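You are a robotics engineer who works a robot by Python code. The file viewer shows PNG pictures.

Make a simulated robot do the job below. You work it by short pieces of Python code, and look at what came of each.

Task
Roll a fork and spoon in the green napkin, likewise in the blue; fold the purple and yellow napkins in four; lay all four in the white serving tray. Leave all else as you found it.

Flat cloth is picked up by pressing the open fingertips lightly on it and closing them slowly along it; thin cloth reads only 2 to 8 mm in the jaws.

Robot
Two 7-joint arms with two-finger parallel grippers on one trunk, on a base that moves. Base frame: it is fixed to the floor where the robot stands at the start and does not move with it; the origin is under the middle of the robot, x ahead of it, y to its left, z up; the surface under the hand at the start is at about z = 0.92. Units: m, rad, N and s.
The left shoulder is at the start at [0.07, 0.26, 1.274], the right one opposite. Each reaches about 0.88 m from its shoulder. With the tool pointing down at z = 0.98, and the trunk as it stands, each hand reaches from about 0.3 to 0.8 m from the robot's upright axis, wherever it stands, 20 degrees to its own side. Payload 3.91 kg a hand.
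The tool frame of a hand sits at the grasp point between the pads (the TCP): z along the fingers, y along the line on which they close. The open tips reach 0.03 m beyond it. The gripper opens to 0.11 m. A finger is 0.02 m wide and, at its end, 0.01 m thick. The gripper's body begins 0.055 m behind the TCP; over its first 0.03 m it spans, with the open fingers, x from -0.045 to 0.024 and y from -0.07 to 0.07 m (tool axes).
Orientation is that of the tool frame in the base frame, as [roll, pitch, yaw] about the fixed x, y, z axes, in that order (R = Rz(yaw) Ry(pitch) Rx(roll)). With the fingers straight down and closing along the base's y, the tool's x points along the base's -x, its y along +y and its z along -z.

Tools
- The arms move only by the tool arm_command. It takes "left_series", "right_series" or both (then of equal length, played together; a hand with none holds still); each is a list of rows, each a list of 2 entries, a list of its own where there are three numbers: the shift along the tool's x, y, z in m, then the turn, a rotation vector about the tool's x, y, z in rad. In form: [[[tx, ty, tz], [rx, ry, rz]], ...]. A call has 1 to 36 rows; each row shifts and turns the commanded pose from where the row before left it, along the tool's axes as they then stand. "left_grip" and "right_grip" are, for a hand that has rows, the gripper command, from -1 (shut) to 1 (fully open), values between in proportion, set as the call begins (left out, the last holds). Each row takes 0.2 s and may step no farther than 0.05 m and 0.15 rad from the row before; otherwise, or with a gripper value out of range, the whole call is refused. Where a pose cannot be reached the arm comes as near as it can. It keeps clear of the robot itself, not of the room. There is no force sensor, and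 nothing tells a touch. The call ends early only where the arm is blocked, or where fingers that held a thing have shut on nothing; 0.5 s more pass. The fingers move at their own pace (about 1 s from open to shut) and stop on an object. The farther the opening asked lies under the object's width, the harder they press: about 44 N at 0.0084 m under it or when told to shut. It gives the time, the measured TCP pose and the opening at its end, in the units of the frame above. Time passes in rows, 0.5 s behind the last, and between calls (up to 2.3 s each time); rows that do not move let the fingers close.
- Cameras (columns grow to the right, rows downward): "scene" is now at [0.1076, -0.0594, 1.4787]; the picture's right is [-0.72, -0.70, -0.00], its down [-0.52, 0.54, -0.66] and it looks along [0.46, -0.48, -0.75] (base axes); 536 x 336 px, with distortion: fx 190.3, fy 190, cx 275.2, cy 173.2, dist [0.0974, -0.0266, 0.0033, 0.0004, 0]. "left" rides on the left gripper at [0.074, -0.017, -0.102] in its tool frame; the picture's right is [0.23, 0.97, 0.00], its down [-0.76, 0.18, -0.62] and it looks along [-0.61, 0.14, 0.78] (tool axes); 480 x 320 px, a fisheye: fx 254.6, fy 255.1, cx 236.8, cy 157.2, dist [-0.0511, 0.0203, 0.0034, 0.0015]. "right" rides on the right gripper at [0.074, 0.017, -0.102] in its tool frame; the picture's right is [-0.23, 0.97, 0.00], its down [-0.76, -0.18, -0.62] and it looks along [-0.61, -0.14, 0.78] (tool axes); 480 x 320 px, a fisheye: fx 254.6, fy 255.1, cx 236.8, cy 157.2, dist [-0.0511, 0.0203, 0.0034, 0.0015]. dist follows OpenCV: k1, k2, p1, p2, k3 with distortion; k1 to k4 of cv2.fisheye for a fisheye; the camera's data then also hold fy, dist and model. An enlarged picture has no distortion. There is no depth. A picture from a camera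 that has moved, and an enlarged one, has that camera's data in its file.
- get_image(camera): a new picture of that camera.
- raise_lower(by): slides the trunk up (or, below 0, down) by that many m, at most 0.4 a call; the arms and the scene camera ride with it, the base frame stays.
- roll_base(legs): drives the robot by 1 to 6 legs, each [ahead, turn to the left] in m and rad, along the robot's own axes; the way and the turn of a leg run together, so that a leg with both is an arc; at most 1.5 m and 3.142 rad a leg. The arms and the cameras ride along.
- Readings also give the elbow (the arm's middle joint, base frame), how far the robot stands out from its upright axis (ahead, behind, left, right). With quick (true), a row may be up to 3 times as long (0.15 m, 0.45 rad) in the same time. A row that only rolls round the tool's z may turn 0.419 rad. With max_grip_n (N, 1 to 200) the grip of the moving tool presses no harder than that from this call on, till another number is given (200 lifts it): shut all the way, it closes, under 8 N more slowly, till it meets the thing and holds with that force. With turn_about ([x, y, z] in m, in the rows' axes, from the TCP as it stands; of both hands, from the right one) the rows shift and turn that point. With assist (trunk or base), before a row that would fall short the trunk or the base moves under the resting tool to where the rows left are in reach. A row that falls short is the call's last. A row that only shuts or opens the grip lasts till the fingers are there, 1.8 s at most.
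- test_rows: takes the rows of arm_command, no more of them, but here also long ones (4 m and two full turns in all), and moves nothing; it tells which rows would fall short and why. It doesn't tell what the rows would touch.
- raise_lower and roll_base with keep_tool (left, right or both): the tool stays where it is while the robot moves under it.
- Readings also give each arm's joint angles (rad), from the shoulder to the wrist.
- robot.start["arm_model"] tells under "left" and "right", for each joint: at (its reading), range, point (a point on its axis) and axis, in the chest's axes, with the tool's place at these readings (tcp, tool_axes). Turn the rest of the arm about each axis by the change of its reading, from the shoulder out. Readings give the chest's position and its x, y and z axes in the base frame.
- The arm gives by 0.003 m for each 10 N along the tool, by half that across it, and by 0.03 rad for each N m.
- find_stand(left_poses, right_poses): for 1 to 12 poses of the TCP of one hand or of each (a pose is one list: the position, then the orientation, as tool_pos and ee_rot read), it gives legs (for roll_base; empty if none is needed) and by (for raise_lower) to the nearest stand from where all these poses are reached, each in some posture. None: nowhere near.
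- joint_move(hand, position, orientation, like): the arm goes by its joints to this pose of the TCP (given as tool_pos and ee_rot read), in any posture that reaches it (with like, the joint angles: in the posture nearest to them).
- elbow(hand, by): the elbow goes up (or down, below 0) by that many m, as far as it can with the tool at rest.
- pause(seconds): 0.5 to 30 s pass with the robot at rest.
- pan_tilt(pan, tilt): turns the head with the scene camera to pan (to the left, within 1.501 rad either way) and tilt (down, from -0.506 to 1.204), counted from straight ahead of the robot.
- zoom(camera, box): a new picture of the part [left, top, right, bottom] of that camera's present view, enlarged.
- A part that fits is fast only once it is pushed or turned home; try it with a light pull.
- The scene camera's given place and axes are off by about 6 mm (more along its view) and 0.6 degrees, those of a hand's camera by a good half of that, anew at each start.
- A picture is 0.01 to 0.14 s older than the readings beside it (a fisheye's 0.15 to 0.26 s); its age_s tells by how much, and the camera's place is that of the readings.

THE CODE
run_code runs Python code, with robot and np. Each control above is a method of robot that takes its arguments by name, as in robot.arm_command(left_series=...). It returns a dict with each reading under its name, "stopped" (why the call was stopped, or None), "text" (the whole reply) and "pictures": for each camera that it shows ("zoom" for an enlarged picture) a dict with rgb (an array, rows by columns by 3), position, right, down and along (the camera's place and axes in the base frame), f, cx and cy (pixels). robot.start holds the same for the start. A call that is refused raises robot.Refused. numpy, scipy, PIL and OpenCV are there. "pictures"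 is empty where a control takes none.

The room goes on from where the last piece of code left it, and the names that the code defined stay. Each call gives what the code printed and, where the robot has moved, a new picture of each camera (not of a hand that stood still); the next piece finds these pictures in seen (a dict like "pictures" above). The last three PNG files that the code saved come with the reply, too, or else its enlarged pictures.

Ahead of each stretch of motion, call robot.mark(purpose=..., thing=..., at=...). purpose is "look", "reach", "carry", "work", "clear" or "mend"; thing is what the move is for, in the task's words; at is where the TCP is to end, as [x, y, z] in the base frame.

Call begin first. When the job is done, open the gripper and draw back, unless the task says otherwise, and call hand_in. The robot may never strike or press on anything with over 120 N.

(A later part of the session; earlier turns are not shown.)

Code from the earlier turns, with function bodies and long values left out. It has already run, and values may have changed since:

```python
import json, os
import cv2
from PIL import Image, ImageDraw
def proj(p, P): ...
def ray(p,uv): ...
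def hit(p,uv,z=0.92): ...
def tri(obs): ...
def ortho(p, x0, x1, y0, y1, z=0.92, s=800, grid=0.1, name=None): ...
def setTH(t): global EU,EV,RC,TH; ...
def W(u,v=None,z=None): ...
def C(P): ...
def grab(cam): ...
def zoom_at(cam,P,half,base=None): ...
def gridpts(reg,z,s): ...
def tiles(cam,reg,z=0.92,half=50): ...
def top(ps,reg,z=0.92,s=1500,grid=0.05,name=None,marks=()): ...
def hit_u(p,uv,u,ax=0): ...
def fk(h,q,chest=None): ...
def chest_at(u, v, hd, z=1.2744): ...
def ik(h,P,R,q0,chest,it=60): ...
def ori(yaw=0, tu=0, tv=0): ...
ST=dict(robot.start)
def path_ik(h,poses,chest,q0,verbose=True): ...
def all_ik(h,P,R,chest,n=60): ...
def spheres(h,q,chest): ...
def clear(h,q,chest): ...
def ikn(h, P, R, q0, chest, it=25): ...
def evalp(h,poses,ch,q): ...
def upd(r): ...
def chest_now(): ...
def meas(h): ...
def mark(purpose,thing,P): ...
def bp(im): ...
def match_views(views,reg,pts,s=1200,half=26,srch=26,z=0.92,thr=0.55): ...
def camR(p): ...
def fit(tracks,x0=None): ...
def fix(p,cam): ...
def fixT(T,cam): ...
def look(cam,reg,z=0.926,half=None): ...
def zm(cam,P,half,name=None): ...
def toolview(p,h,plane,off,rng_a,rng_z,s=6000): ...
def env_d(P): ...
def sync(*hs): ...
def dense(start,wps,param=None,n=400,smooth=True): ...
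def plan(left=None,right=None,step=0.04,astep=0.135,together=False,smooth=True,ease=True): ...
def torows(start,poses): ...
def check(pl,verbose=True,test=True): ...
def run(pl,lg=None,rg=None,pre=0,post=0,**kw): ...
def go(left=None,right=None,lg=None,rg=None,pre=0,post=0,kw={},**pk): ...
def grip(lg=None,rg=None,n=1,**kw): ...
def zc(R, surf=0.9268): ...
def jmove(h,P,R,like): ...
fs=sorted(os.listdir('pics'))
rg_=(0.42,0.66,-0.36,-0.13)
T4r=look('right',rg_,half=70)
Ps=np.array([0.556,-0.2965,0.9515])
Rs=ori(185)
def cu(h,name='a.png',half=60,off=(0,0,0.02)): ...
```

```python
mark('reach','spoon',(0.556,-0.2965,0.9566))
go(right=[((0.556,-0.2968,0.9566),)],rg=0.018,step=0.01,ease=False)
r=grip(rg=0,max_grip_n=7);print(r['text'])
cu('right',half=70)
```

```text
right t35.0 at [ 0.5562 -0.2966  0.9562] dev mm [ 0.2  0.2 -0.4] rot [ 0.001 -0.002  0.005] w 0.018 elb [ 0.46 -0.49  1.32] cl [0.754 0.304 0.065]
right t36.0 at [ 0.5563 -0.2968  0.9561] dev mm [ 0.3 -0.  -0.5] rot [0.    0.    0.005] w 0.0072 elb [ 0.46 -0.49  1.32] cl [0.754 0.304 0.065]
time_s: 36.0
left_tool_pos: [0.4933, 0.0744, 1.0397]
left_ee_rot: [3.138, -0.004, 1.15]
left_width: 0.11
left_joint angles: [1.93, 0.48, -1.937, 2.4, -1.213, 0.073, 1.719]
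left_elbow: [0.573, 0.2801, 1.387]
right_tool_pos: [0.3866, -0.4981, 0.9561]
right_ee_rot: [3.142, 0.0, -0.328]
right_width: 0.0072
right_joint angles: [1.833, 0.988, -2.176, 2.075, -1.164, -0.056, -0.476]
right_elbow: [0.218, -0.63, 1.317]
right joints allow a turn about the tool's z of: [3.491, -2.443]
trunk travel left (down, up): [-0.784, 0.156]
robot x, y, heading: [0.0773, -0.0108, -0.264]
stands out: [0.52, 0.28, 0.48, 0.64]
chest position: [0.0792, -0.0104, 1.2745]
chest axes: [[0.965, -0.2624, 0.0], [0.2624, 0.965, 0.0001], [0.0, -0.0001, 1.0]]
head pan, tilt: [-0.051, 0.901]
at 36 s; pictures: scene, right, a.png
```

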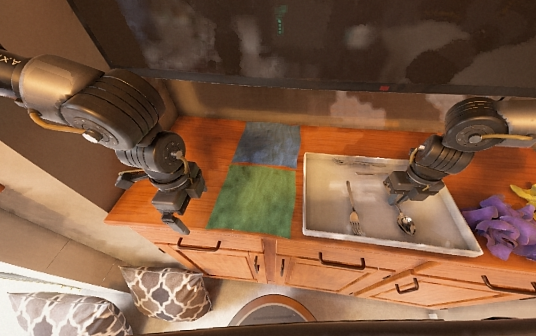

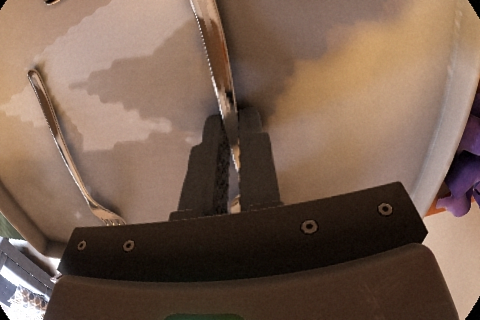

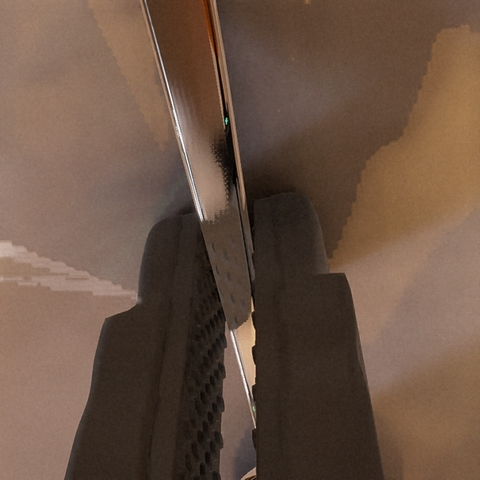

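```python
mark('carry','spoon',(0.493,0.1185,0.953))
go(right=[((0.556,-0.294,0.99),),((0.548,-0.25,1.03),ori(174))],step=0.025)
zm('scene',(0.53,-0.25,1.0),40,'a.png')
```

```text
right t37.5 at [ 0.5475 -0.2502  1.0301] dev mm [-0.5 -0.2  0.1] rot [ 0.    -0.003 -0.002] w 0.0072 elb [ 0.47 -0.46  1.36] cl [0.73  0.329 0.075]
at 38 s; pictures: scene, right, a.png
```

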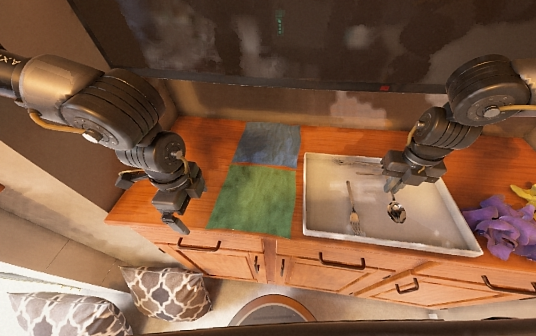

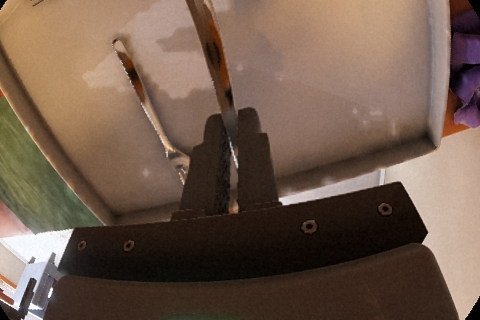

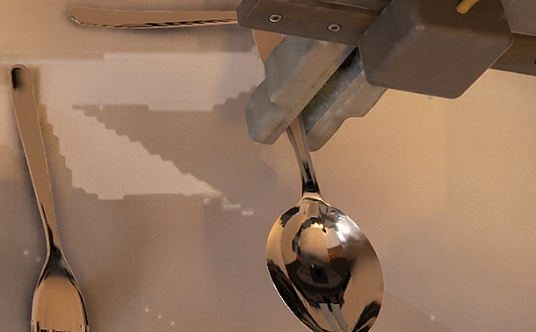

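```python
pl=plan(right=[((0.515,-0.02,1.02),ori(118)),((0.493,0.11,0.98),ori(90)),((0.493,0.1185,0.9528),ori(90))],step=0.032)
check(pl);run(pl)
zm('scene',(0.49,0.14,0.93),50,'a.png')
```

```text
right 14 rows; err 0.000 margin 0.24 clear L/R/TV/back [0.381 0.343 0.054 0.276] [13  0  7  0] q [ 1.77 -0.15 -2.04  1.74 -1.05  0.11  2.03] elb [ 0.53 -0.08  1.33]
test: every row is in reach
right t40.9 at [0.493  0.1192 0.9541] dev mm [0.  0.7 1.3] rot [ 0.007 -0.002  0.003] w 0.0072 elb [ 0.54 -0.1   1.3 ] cl [0.381 0.628 0.058]
at 41 s; pictures: scene, right, a.png
```

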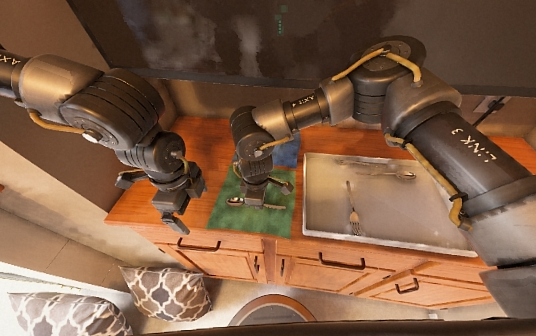

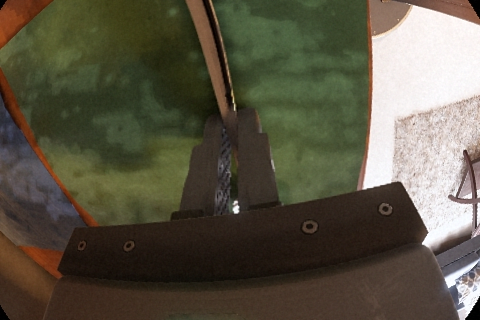

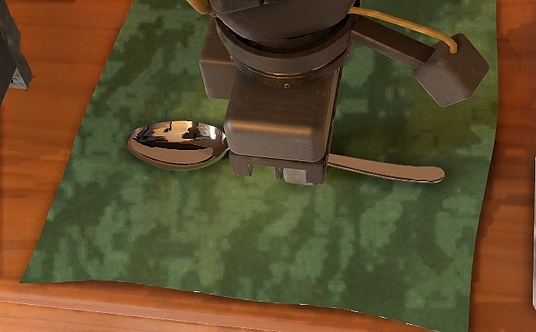

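```python
mark('clear','spoon',(0.493,0.1185,0.956))
go(right=[((0.493,0.1185,0.9555),)],rg=0.028,ease=False,post=1)
Pf=np.array([0.556,-0.1703,0.9566]);Rf=ori(179.5)
pl=plan(right=[((0.494,0.115,0.99),ori(90)),((0.53,-0.05,1.02),ori(140)),((0.555,-0.168,0.99),Rf),(Pf,Rf)],step=0.035);check(pl,test=False)
mark('reach','fork',Pf);run(pl)
cu('right',half=70);top(look('scene',(0.38,0.7,-0.02,0.3)),(0.38,0.7,-0.02,0.3),z=0.935,s=2500,name='b.png')
```

```text
right t41.7 at [0.4924 0.1193 0.9569] dev mm [-0.6  0.8  1.4] rot [ 0.005 -0.002  0.003] w 0.0281 elb [ 0.54 -0.1   1.3 ] cl [0.381 0.628 0.057]
right 15 rows; err 0.000 margin 0.29 clear L/R/TV/back [0.381 0.417 0.057 0.262] [ 0 14  5 14] q [ 1.82  0.63 -2.19  2.09 -1.07 -0.04 -0.01] elb [ 0.53 -0.37  1.34]
right t45.2 at [ 0.5559 -0.1696  0.9571] dev mm [-0.1  0.7  0.5] rot [0.006 0.002 0.003] w 0.0281 elb [ 0.53 -0.38  1.33] cl [0.65  0.412 0.065]
at 45 s; pictures: scene, right, a.png, b.png
```

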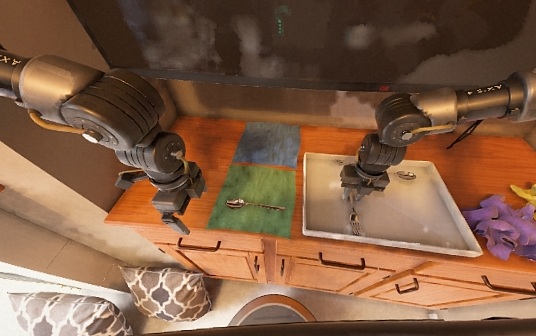

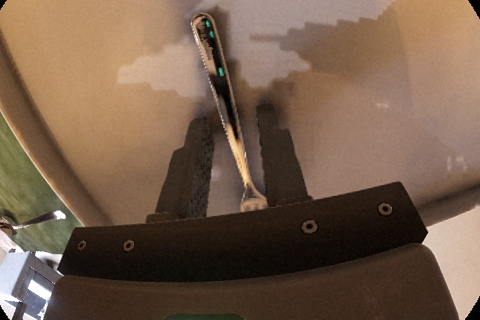

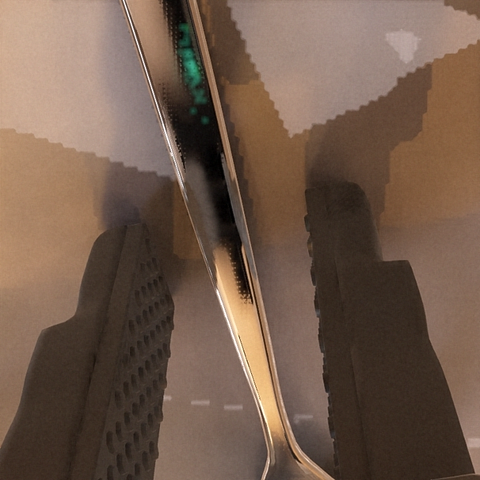

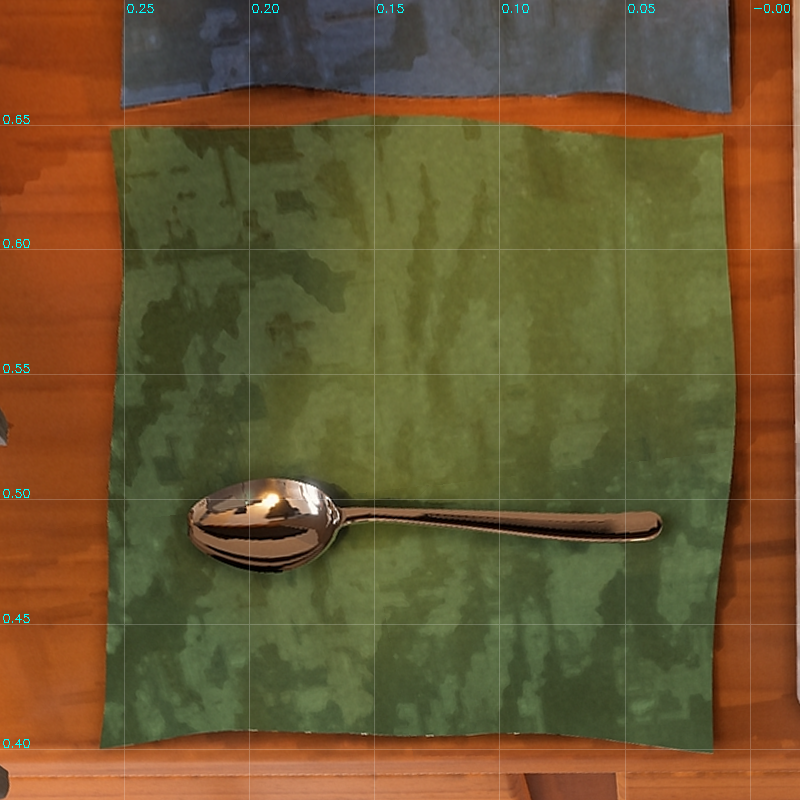

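```python
go(right=[((0.556,-0.1708,0.9562),)],rg=0.018,ease=False)
grip(rg=0,max_grip_n=7)
assert ST['right_width']>0.003
Pq=np.array([0.4912,0.098,0.9645])
pl=plan(right=[((0.556,-0.168,0.995),Rf),((0.53,-0.06,1.025),ori(135)),((0.493,0.09,0.995),ori(90)),(Pq,ori(90))],step=0.028);check(pl,test=False)
mark('carry','fork',Pq);run(pl)
zm('scene',(0.49,0.14,0.93),40,'a.png');cu('right','b.png',half=100)
```

```text
right t46.5 at [ 0.5558 -0.1703  0.9563] dev mm [-0.2  0.5  0.1] rot [0.006 0.002 0.003] w 0.0181 elb [ 0.53 -0.38  1.33] cl [0.651 0.411 0.065]
right t47.6 at [ 0.5564 -0.1701  0.9567] dev mm [0.4 0.7 0.5] rot [ 0.006 -0.     0.003] w 0.0084 elb [ 0.53 -0.38  1.33] cl [0.651 0.411 0.065]
right 16 rows; err 0.000 margin 0.30 clear L/R/TV/back [0.401 0.411 0.055 0.262] [15  0  9  0] q [ 1.8  -0.1  -2.04  1.83 -1.04  0.1   2.05] elb [ 0.54 -0.1   1.35]
right t51.2 at [0.4913 0.0989 0.9649] dev mm [0.1 0.9 0.4] rot [ 0.003 -0.004  0.   ] w 0.0084 elb [ 0.55 -0.11  1.32] cl [0.4   0.628 0.053]
at 51 s; pictures: scene, right, a.png, b.png
```

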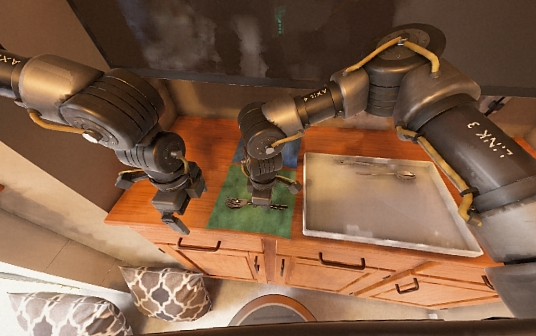

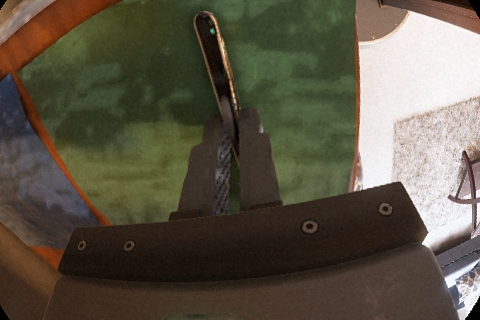

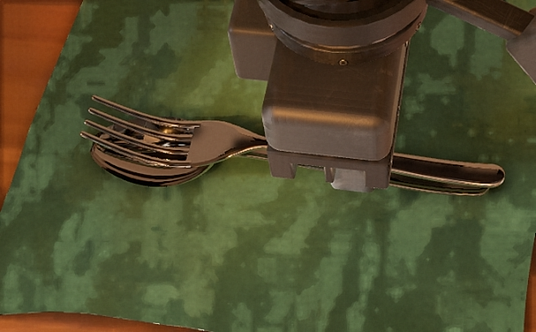

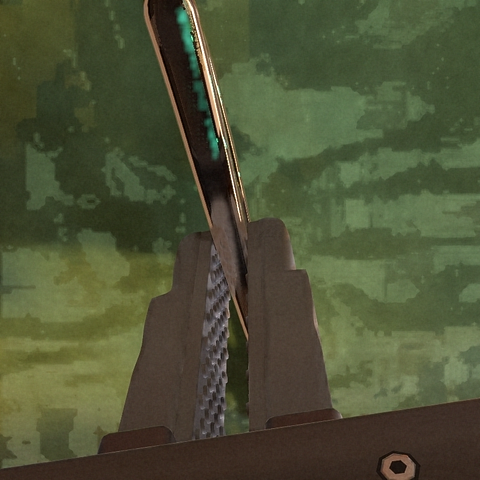

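```python
mark('clear','fork',(0.4912,0.098,0.964))
go(right=[((0.4912,0.098,0.9635),)],rg=0.017,ease=False,post=1)
PL=np.array([0.4335,0.234,0.9492]);PR=np.array([0.432,0.042,0.9492])
pl=plan(left=[((0.4335,0.236,0.99),ori(270)),(PL,ori(270))],right=[((0.490,0.096,0.995),),((0.436,0.046,0.985),),(PR,ori(90))],step=0.022);check(pl)
mark('reach','green napkin',PL);run(pl,lg=0.038,rg=0.038)
top(look('scene',(0.38,0.7,-0.02,0.3)),(0.38,0.7,-0.02,0.3),z=0.93,s=2500,name='a.png')
Image.fromarray(np.hstack([cu('left',None,80)['rgb'],cu('right',None,80)['rgb']])).save('b.png')
```

```text
right t51.9 at [0.4911 0.099  0.9649] dev mm [-0.1  1.   1.4] rot [ 0.002 -0.004  0.   ] w 0.0174 elb [ 0.55 -0.11  1.32] cl [0.4   0.628 0.053]
left 8 rows; err 0.000 margin 0.13 clear L/R/TV/back [-0.003  1.046  0.148  0.39 ] [0 7 7 7] q [ 1.78  0.3  -2.14  2.24 -1.05 -0.14  1.68] elb [0.45 0.43 1.34]
right 8 rows; err 0.000 margin 0.31 clear L/R/TV/back [0.401 0.625 0.053 0.295] [0 5 7 7] q [ 1.77 -0.04 -2.06  2.13 -1.04 -0.08  2.26] elb [ 0.55 -0.12  1.34]
test: every row is in reach
left t53.9 at [0.4334 0.234  0.9514] dev mm [-0.1 -0.   2.2] rot [ 0.004 -0.004 -0.   ] w 0.038 elb [0.45 0.45 1.31] cl [0.031 1.045 0.151]
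right t53.9 at [0.4315 0.0427 0.9511] dev mm [-0.5  0.7  1.9] rot [ 0.003 -0.004  0.   ] w 0.0383 elb [ 0.55 -0.14  1.3 ] cl [0.455 0.622 0.046]
at 54 s; pictures: scene, right, left, a.png, b.png
```

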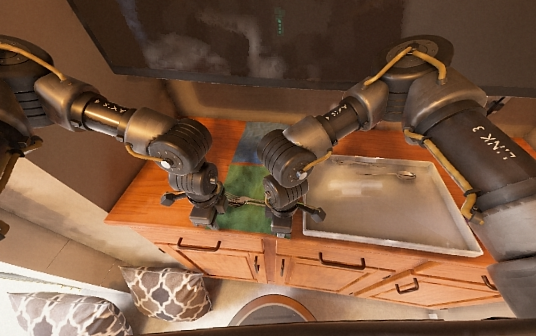

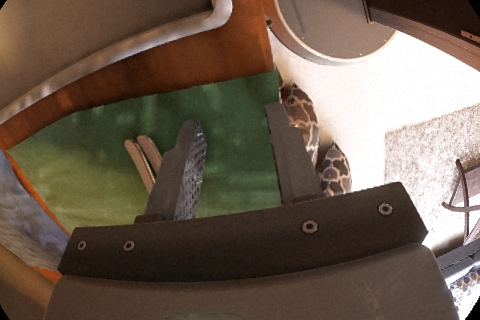

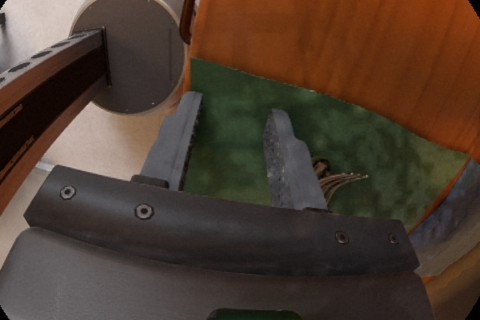

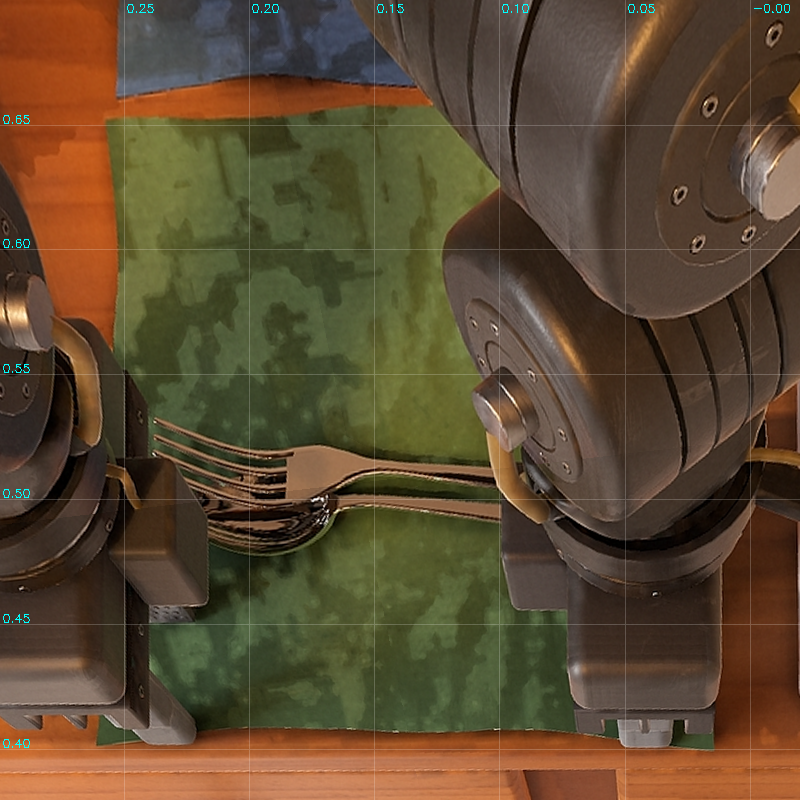

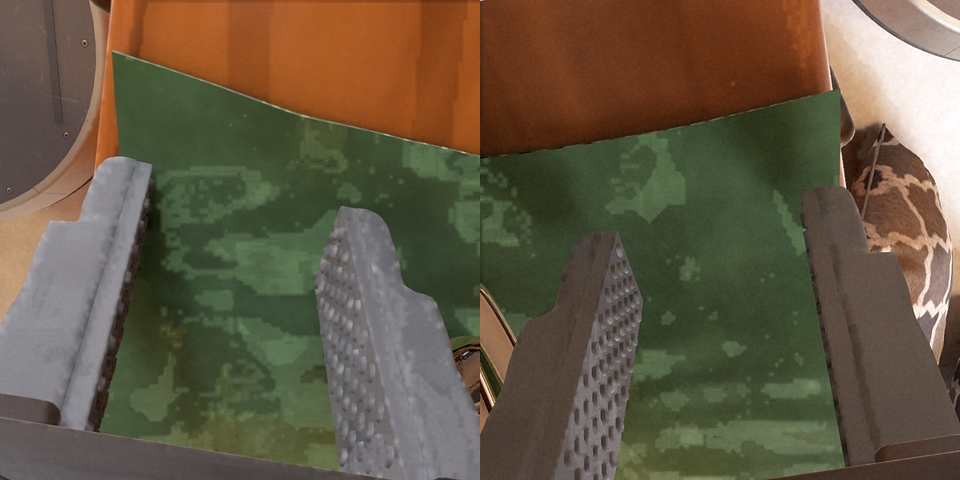

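```python
def both(name='b.png',half=80): Image.fromarray(np.hstack([cu('left',None,half)['rgb'],cu('right',None,half)['rgb']])).save(name)
mark('work','green napkin',PL)
grip(lg=0,rg=0,max_grip_n=7)
zm('scene',(0.47,0.14,0.93),55,'a.png');both()
```

```text
left t56.5 at [0.4329 0.2331 0.9514] dev mm [-0.6 -0.9  2.2] rot [ 0.002 -0.004 -0.003] w 0.0068 elb [0.45 0.45 1.31] cl [0.031 1.045 0.151]
right t56.5 at [0.4313 0.0428 0.951 ] dev mm [-0.7  0.8  1.8] rot [ 0.009 -0.     0.   ] w 0.002 elb [ 0.56 -0.14  1.3 ] cl [0.456 0.622 0.046]
at 57 s; pictures: scene, right, left, a.png, b.png
```

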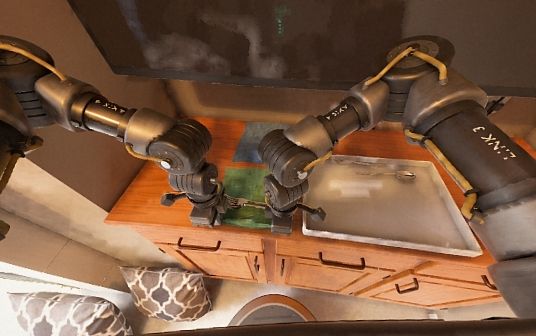

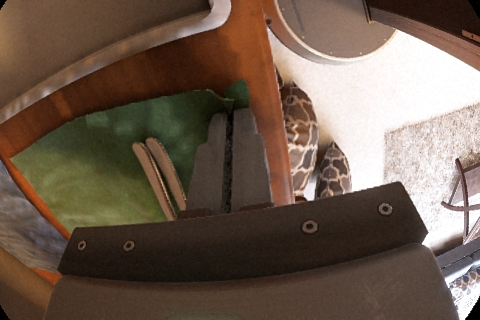

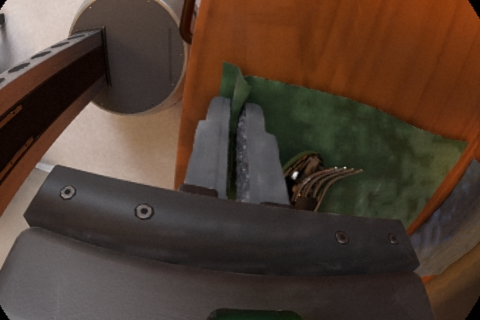

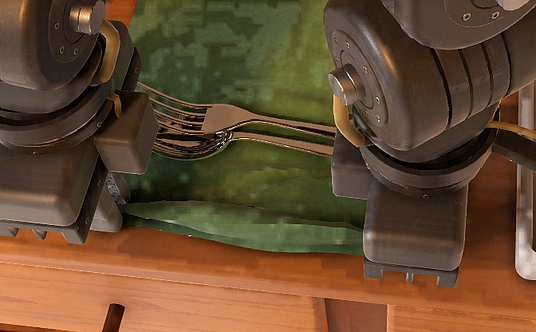

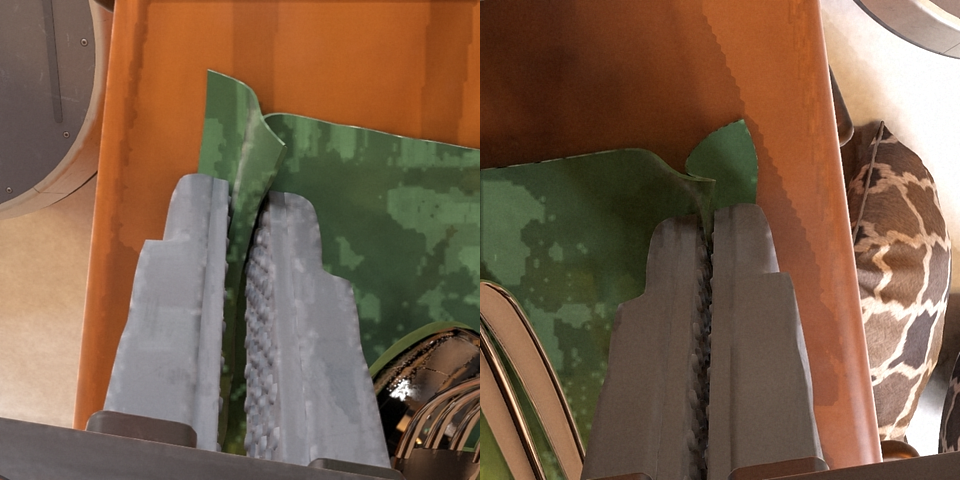

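```python
Z0=0.9272   # fingertip height when touching the flat cloth
def tp(u,v,h,R): return (np.array([u,v,Z0+h])-0.024*R[:,2],R)
def tip(h): P,R=meas(h);return P+0.024*R[:,2]
L=lambda tu,tv=0:ori(270,tu,tv)
Rr=lambda tu,tv=0:ori(90,tu,tv)
pl=plan(left=[tp(0.434,0.233,0.018,L(-5)),tp(0.452,0.233,0.037,L(-20))],right=[tp(0.433,0.043,0.018,Rr(-5)),tp(0.452,0.043,0.035,Rr(-20))],step=0.012,astep=0.08,together=True);check(pl)
mark('work','green napkin',pl['left'][-1][0]);run(pl)
zm('scene',(0.47,0.14,0.94),55,'a.png');both(half=110)
```

```text
left 6 rows; err 0.000 margin 0.29 clear L/R/TV/back [0.033 1.043 0.106 0.339] [0 5 5 5] q [ 1.84  0.27 -2.12  1.91 -1.09  0.44  1.43] elb [0.45 0.42 1.36]
right 6 rows; err 0.000 margin 0.31 clear L/R/TV/back [0.456 0.606 0.043 0.285] [2 5 5 5] q [ 1.77  0.11 -2.    1.89 -1.    0.4   1.94] elb [ 0.56 -0.18  1.34]
test: every row is in reach
left t58.5 at [0.4597 0.2324 0.9862] dev mm [-0.5 -0.6 -0.6] rot [-0.    -0.    -0.003] w 0.0022 elb [0.45 0.43 1.33] cl [0.044 1.042 0.104]
right t58.5 at [0.4595 0.0434 0.9856] dev mm [-0.7  0.4  0.8] rot [ 0.007 -0.001  0.   ] w 0.002 elb [ 0.56 -0.19  1.31] cl [0.457 0.601 0.038]
at 58 s; pictures: scene, right, left, a.png, b.png
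```

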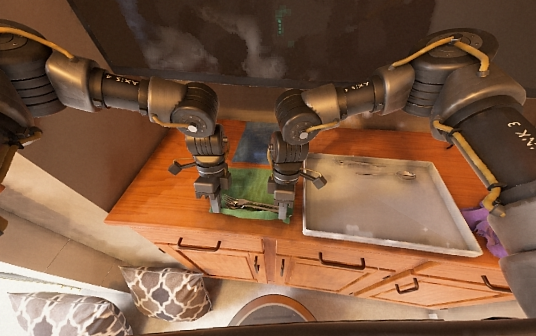

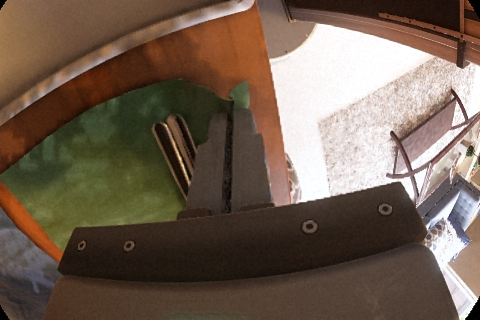

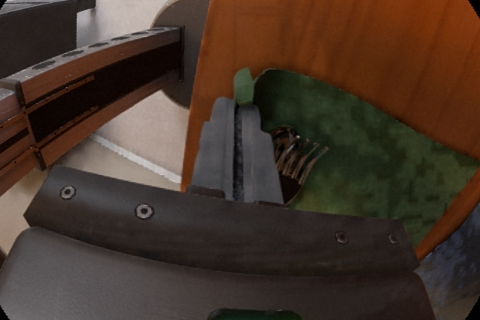

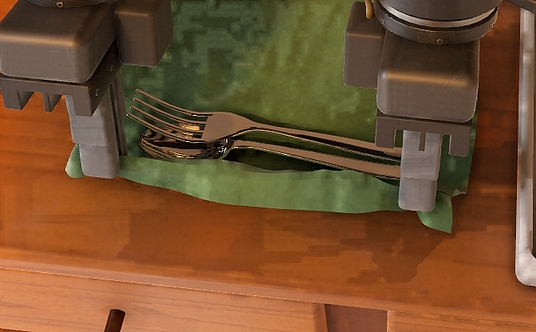

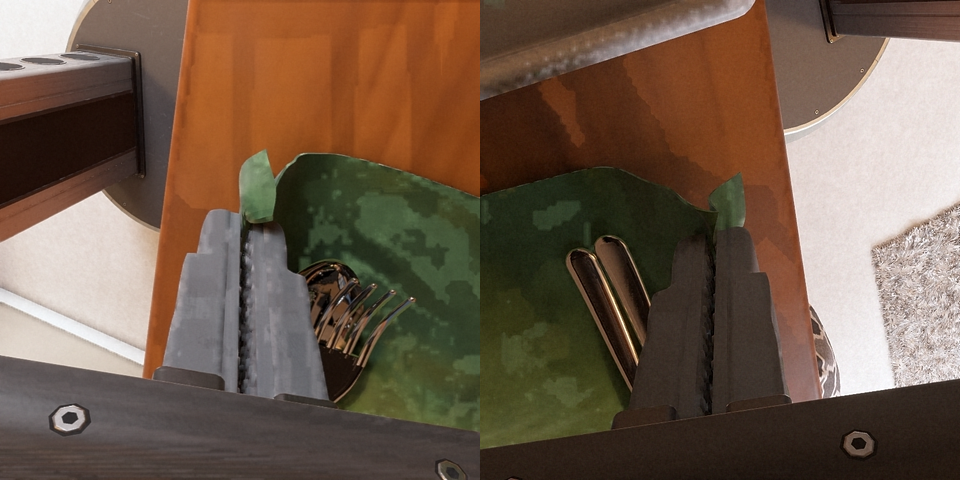

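```python
pl=plan(left=[tp(0.474,0.233,0.037,L(-46))],right=[tp(0.480,0.043,0.027,Rr(-46))],step=0.012,astep=0.09,together=True);check(pl)
mark('work','green napkin',pl['left'][-1][0]);run(pl)
zm('scene',(0.47,0.14,0.94),55,'a.png');both(half=110)
```

```text
left 7 rows; err 0.000 margin 0.12 clear L/R/TV/back [0.053 1.007 0.024 0.236] [0 6 6 6] q [ 1.77 -0.04 -2.45  1.33 -1.21  1.12  0.94] elb [0.48 0.32 1.33]
right 7 rows; err 0.000 margin 0.36 clear L/R/TV/back [0.456 0.603 0.018 0.23 ] [0 0 6 6] q [ 1.67  0.02 -2.17  1.38 -1.03  1.01  1.53] elb [ 0.56 -0.15  1.3 ]
test: every row is in reach
left t60.3 at [0.4914 0.2323 0.9806] dev mm [ 0.1 -0.7 -0.3] rot [ 0.002 -0.    -0.   ] w 0.0022 elb [0.48 0.32 1.32] cl [0.16  1.004 0.022]
right t60.3 at [0.4973 0.0435 0.9716] dev mm [0.  0.5 0.7] rot [ 0.007 -0.001 -0.002] w 0.0021 elb [ 0.56 -0.15  1.28] cl [0.451 0.618 0.013]
at 60 s; pictures: scene, right, left, a.png, b.png
```

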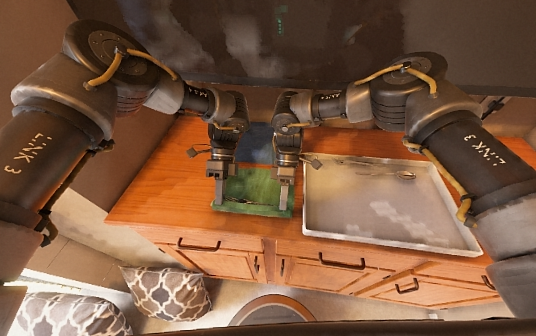

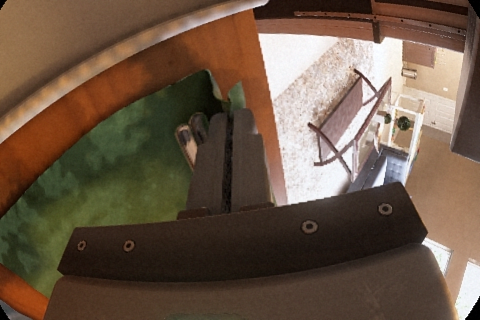

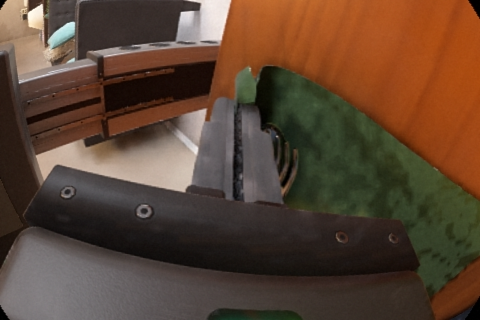

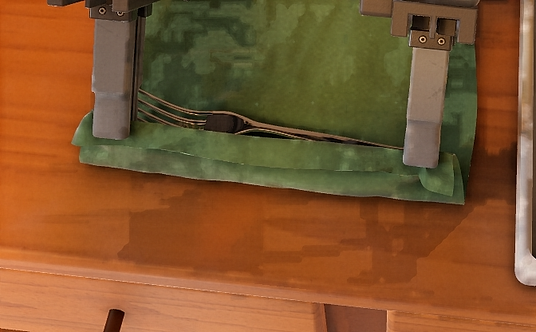

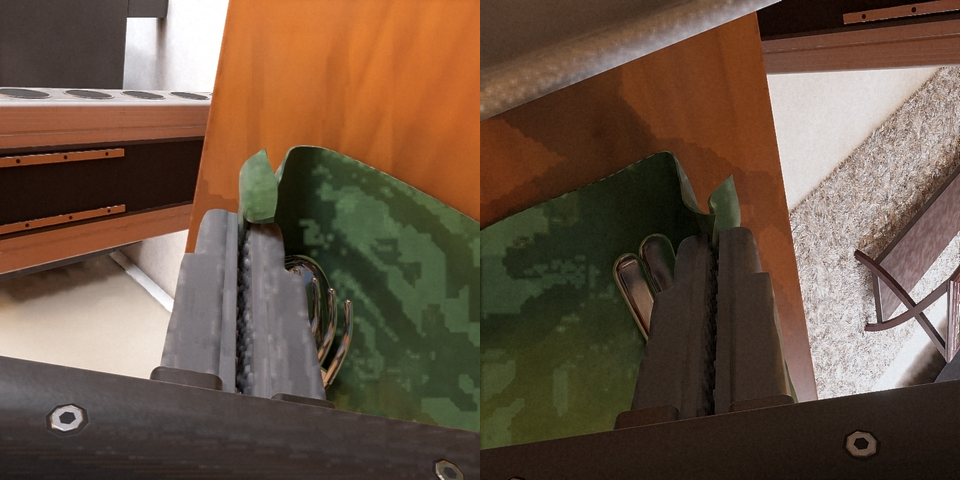

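```python
def side(p,v,ur,zr,s=5000,ax=1):
    us=ur[0]+(np.arange(int((ur[1]-ur[0])*s))+.5)/s;zs=zr[1]-(np.arange(int((zr[1]-zr[0])*s))+.5)/s
    U,Z=np.meshgrid(us,zs);V=np.full_like(U,v)
    uv=proj(p,W(np.stack([U,V,Z] if ax==1 else [V,U,Z],-1))).astype(np.float32)
    im=cv2.remap(np.ascontiguousarray(p['rgb']),uv[...,0],uv[...,1],cv2.INTER_CUBIC);ov=im.copy()
    g=0.01 if s>2500 else 0.02
    for t in np.arange(np.ceil(ur[0]/g)*g,ur[1],g):
        x=int((t-ur[0])*s);cv2.line(ov,(x,0),(x,im.shape[0]),(255,255,255),1)
    for t in np.arange(np.ceil(zr[0]/g)*g,zr[1],g):
        y=int((zr[1]-t)*s);cv2.line(ov,(0,y),(im.shape[1],y),(255,255,255),1)
    im=cv2.addWeighted(im,0.8,ov,0.2,0)
    for t in np.arange(np.ceil(ur[0]/g)*g,ur[1],g): cv2.putText(im,'%.2f'%t,(int((t-ur[0])*s)+1,10),0,0.35,(0,255,255),1)
    for t in np.arange(np.ceil(zr[0]/g)*g,zr[1],g): cv2.putText(im,'%.2f'%t,(0,int((zr[1]-t)*s)-1),0,0.35,(0,255,255),1)
    return im
a=side(cu('left',None,110),0.258,(0.42,0.55),(0.91,1.0));b=side(cu('right',None,110),0.015,(0.42,0.55),(0.91,1.0))
Image.fromarray(np.hstack([a,b])).save('a.png')
top(look('scene',(0.38,0.7,-0.02,0.3)),(0.38,0.7,-0.02,0.3),z=0.93,s=2500,name='b.png')
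```

```text
at 60 s; pictures: a.png, b.png
```

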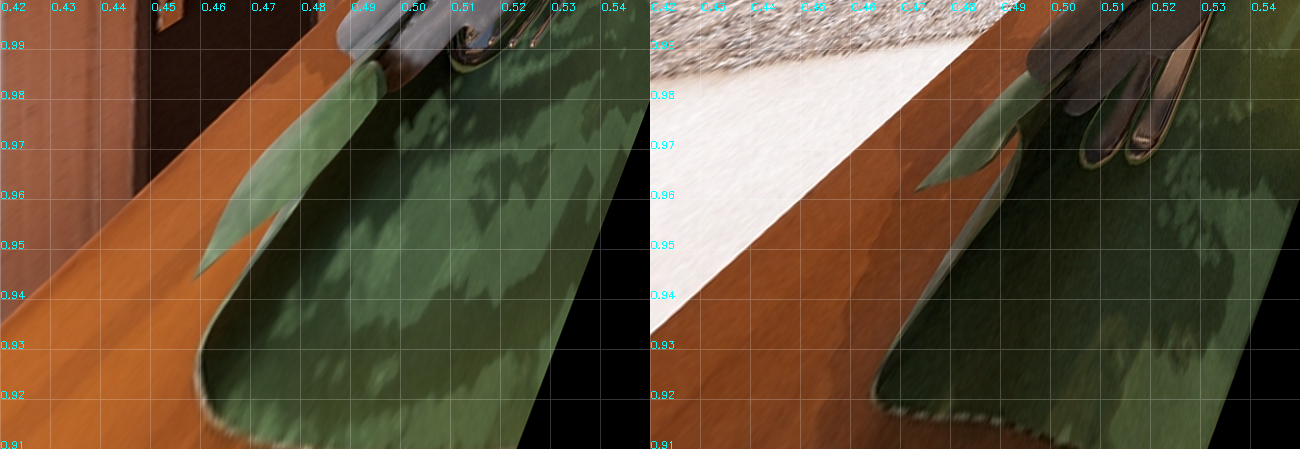

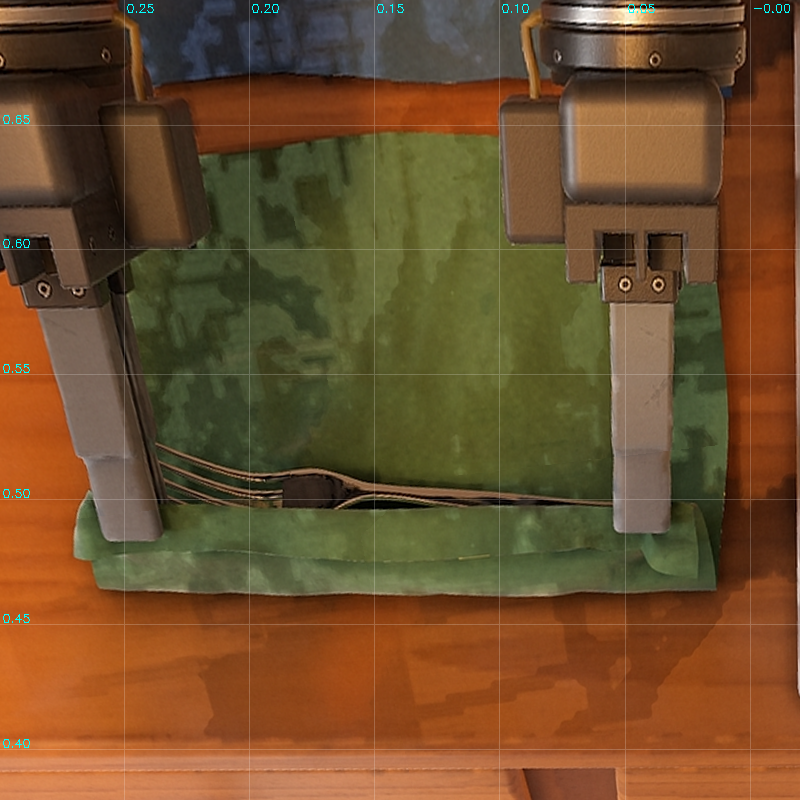

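```python
pl=plan(left=[tp(0.484,0.233,0.037,L(-44))],right=[tp(0.494,0.043,0.022,Rr(-44))],step=0.008,together=True,ease=False)
mark('work','green napkin',pl['left'][-1][0]);run(pl)
pl=plan(left=[tp(0.503,0.233,0.040,L(-30)),tp(0.535,0.233,0.036,L(-14))],right=[tp(0.512,0.043,0.020,Rr(-30)),tp(0.540,0.043,0.015,Rr(-14))],step=0.012,astep=0.08,together=True);check(pl)
run(pl,lg=0.015,rg=0.015,pre=2)
zm('scene',(0.47,0.14,0.94),55,'a.png');both(half=110)
```

```text
left t61.2 at [0.5004 0.2324 0.9809] dev mm [-0.2 -0.6 -0.6] rot [ 0.002 -0.    -0.   ] w 0.0022 elb [0.48 0.32 1.32] cl [0.16  1.005 0.016]
right t61.2 at [0.511  0.044  0.9669] dev mm [0.3 1.  0.4] rot [ 0.     0.002 -0.002] w 0.0021 elb [ 0.56 -0.14  1.28] cl [0.447 0.621 0.009]
left 8 rows; err 0.000 margin 0.18 clear L/R/TV/back [0.084 1.01  0.016 0.235] [7 0 0 0] q [ 1.85  0.19 -2.18  1.65 -1.07  0.47  1.27] elb [0.46 0.39 1.36]
right 8 rows; err 0.000 margin 0.32 clear L/R/TV/back [0.452 0.611 0.01  0.225] [0 7 0 0] q [ 1.77  0.08 -2.09  1.64 -1.02  0.41  1.71] elb [ 0.56 -0.17  1.33]
test: every row is in reach
left t64.0 at [0.5407 0.2327 0.986 ] dev mm [-0.1 -0.3 -0.5] rot [ 0.004 -0.002 -0.002] w 0.0152 elb [0.46 0.39 1.36] cl [0.082 1.036 0.047]
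right t64.0 at [0.5458 0.0439 0.9667] dev mm [0.  0.9 1.2] rot [0.002 0.    0.001] w 0.0151 elb [ 0.56 -0.18  1.31] cl [0.455 0.607 0.039]
at 64 s; pictures: scene, right, left, a.png, b.png
```

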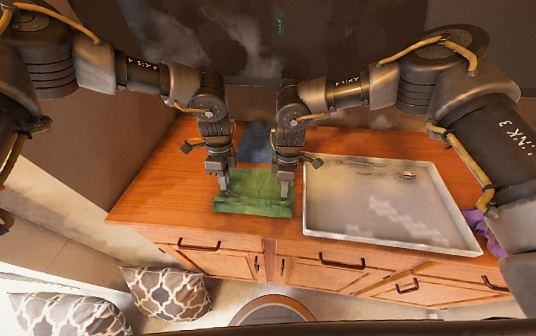

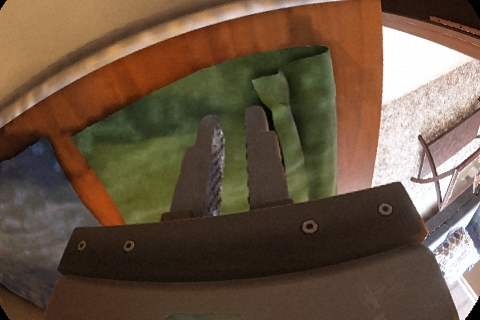

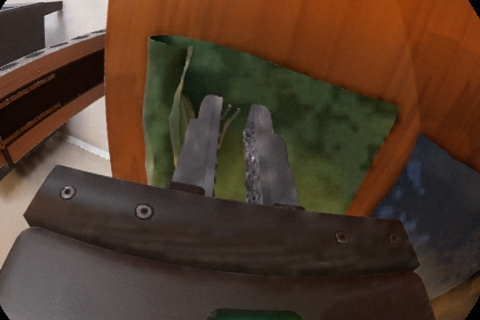

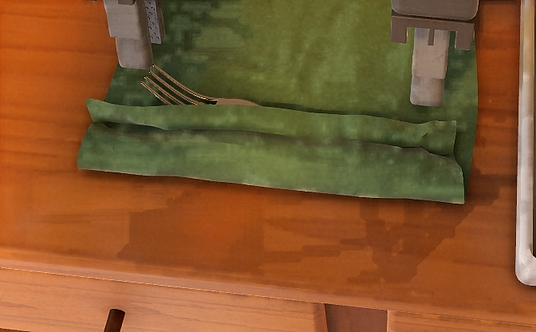

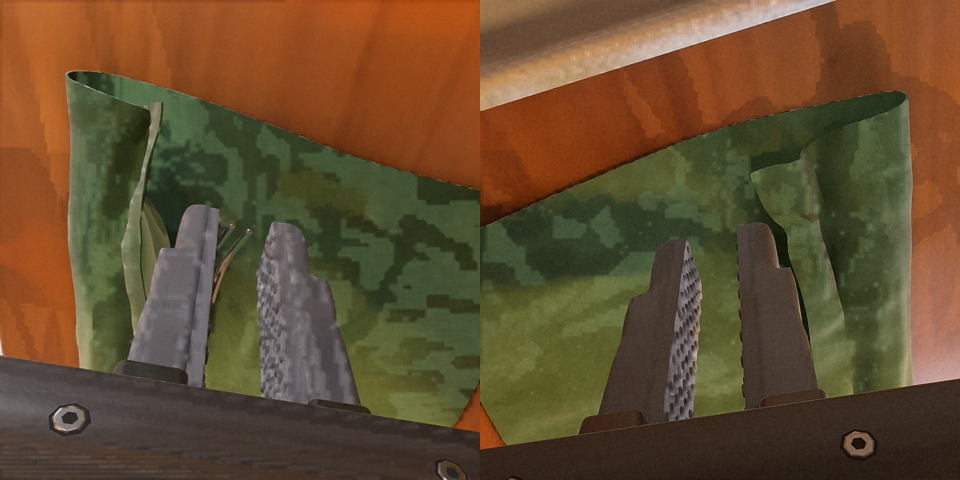

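```python
rg_=(0.42,0.70,-0.02,0.3)
a=top(look('left',rg_,half=90),rg_,z=0.9265,s=2200);b=top(look('right',rg_,half=90),rg_,z=0.9265,s=2200)
Image.fromarray(np.hstack([a,b])).save('a.png')
top(look('scene',(0.38,0.7,-0.02,0.3)),(0.38,0.7,-0.02,0.3),z=0.9265,s=2500,name='b.png')
```

```text
at 64 s; pictures: a.png, b.png
```

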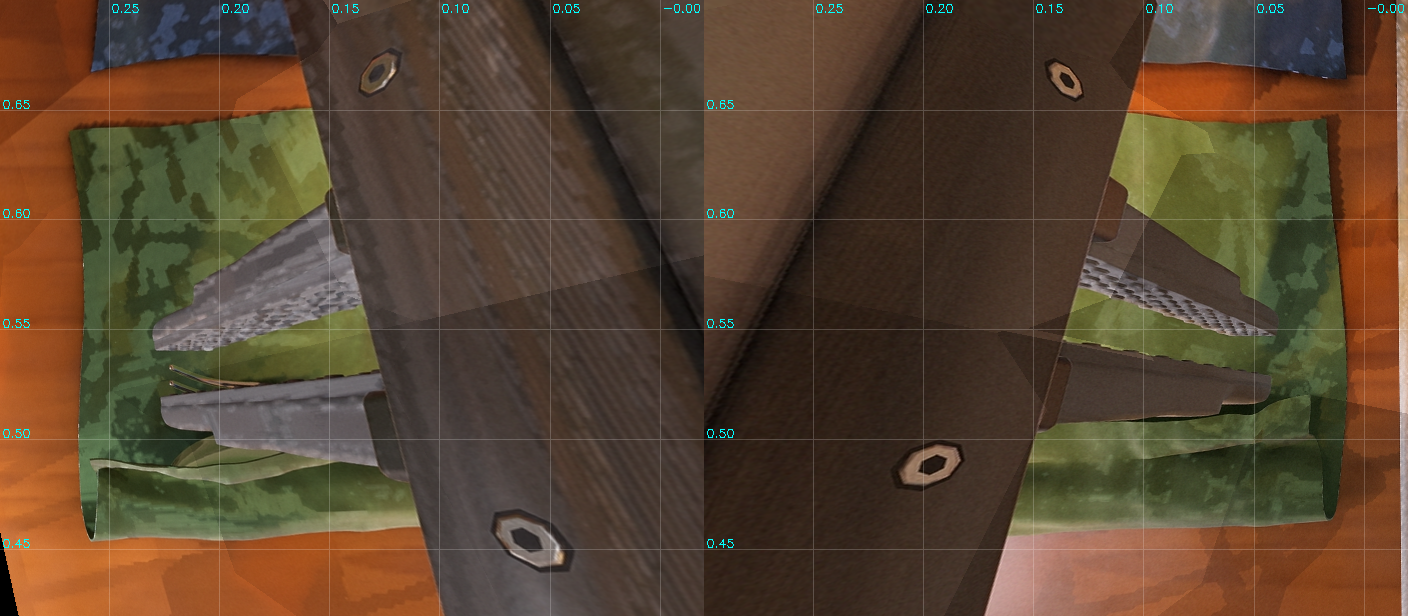

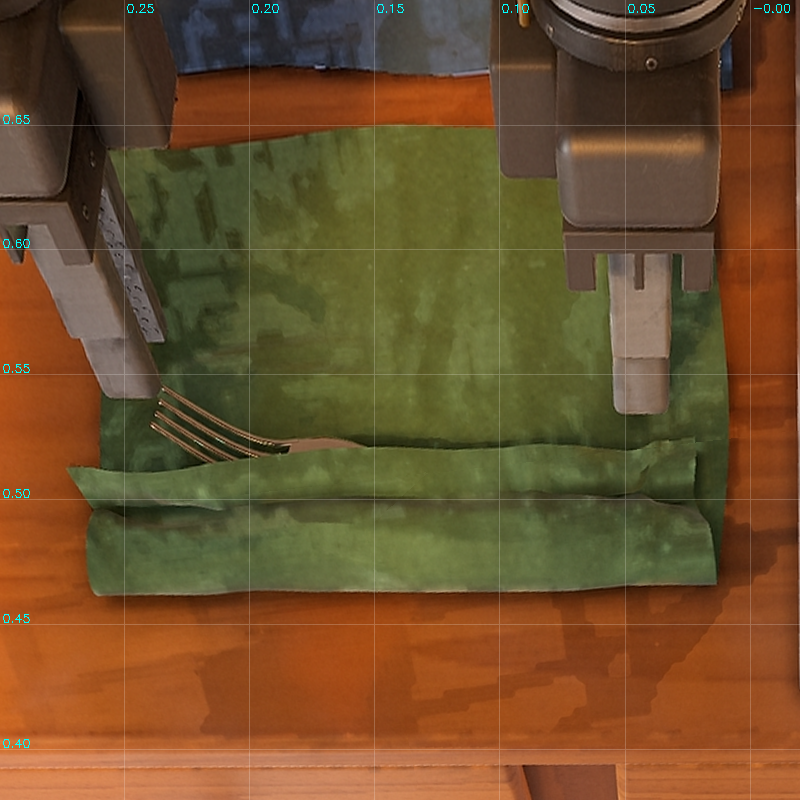

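```python
pl=plan(left=[tp(0.60,0.238,0.022,L(0)),tp(0.622,0.240,0.010,L(0)),tp(0.622,0.240,-0.002,L(0))],right=[tp(0.60,0.041,0.020,Rr(0)),tp(0.625,0.040,0.010,Rr(0)),tp(0.625,0.040,-0.0022,Rr(0))],step=0.02,together=True);check(pl)
mark('reach','green napkin',pl['left'][-1][0]);run(pl,lg=0.028,rg=0.028)
both('a.png')
mark('work','green napkin',pl['left'][-1][0])
grip(lg=0,rg=0,max_grip_n=7)
both('b.png')
```

```text
left 7 rows; err 0.000 margin 0.38 clear L/R/TV/back [0.078 1.039 0.019 0.224] [3 0 6 5] q [ 1.74  0.18 -2.15  1.45 -1.04  0.23  1.13] elb [0.47 0.39 1.32]
right 7 rows; err 0.000 margin 0.35 clear L/R/TV/back [0.456 0.608 0.016 0.221] [0 0 6 5] q [ 1.74  0.06 -2.12  1.49 -1.05  0.21  1.59] elb [ 0.56 -0.16  1.32]
test: every row is in reach
left t65.8 at [0.6222 0.2396 0.9513] dev mm [ 0.2 -0.4  2.1] rot [ 0.004 -0.006 -0.003] w 0.0281 elb [0.47 0.38 1.33] cl [0.095 1.046 0.023]
right t65.8 at [0.6245 0.0407 0.9507] dev mm [-0.5  0.7  1.7] rot [ 0.005 -0.002  0.001] w 0.0281 elb [ 0.56 -0.17  1.31] cl [0.459 0.612 0.015]
left t67.8 at [0.6221 0.2392 0.9513] dev mm [ 0.1 -0.8  2.1] rot [ 0.004 -0.006 -0.002] w 0.0019 elb [0.47 0.38 1.33] cl [0.095 1.046 0.023]
right t67.8 at [0.6241 0.0411 0.9508] dev mm [-0.9  1.1  1.8] rot [ 0.005 -0.006  0.001] w 0.0021 elb [ 0.56 -0.17  1.31] cl [0.458 0.612 0.016]
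at 68 s; pictures: scene, right, left, a.png, b.png
```

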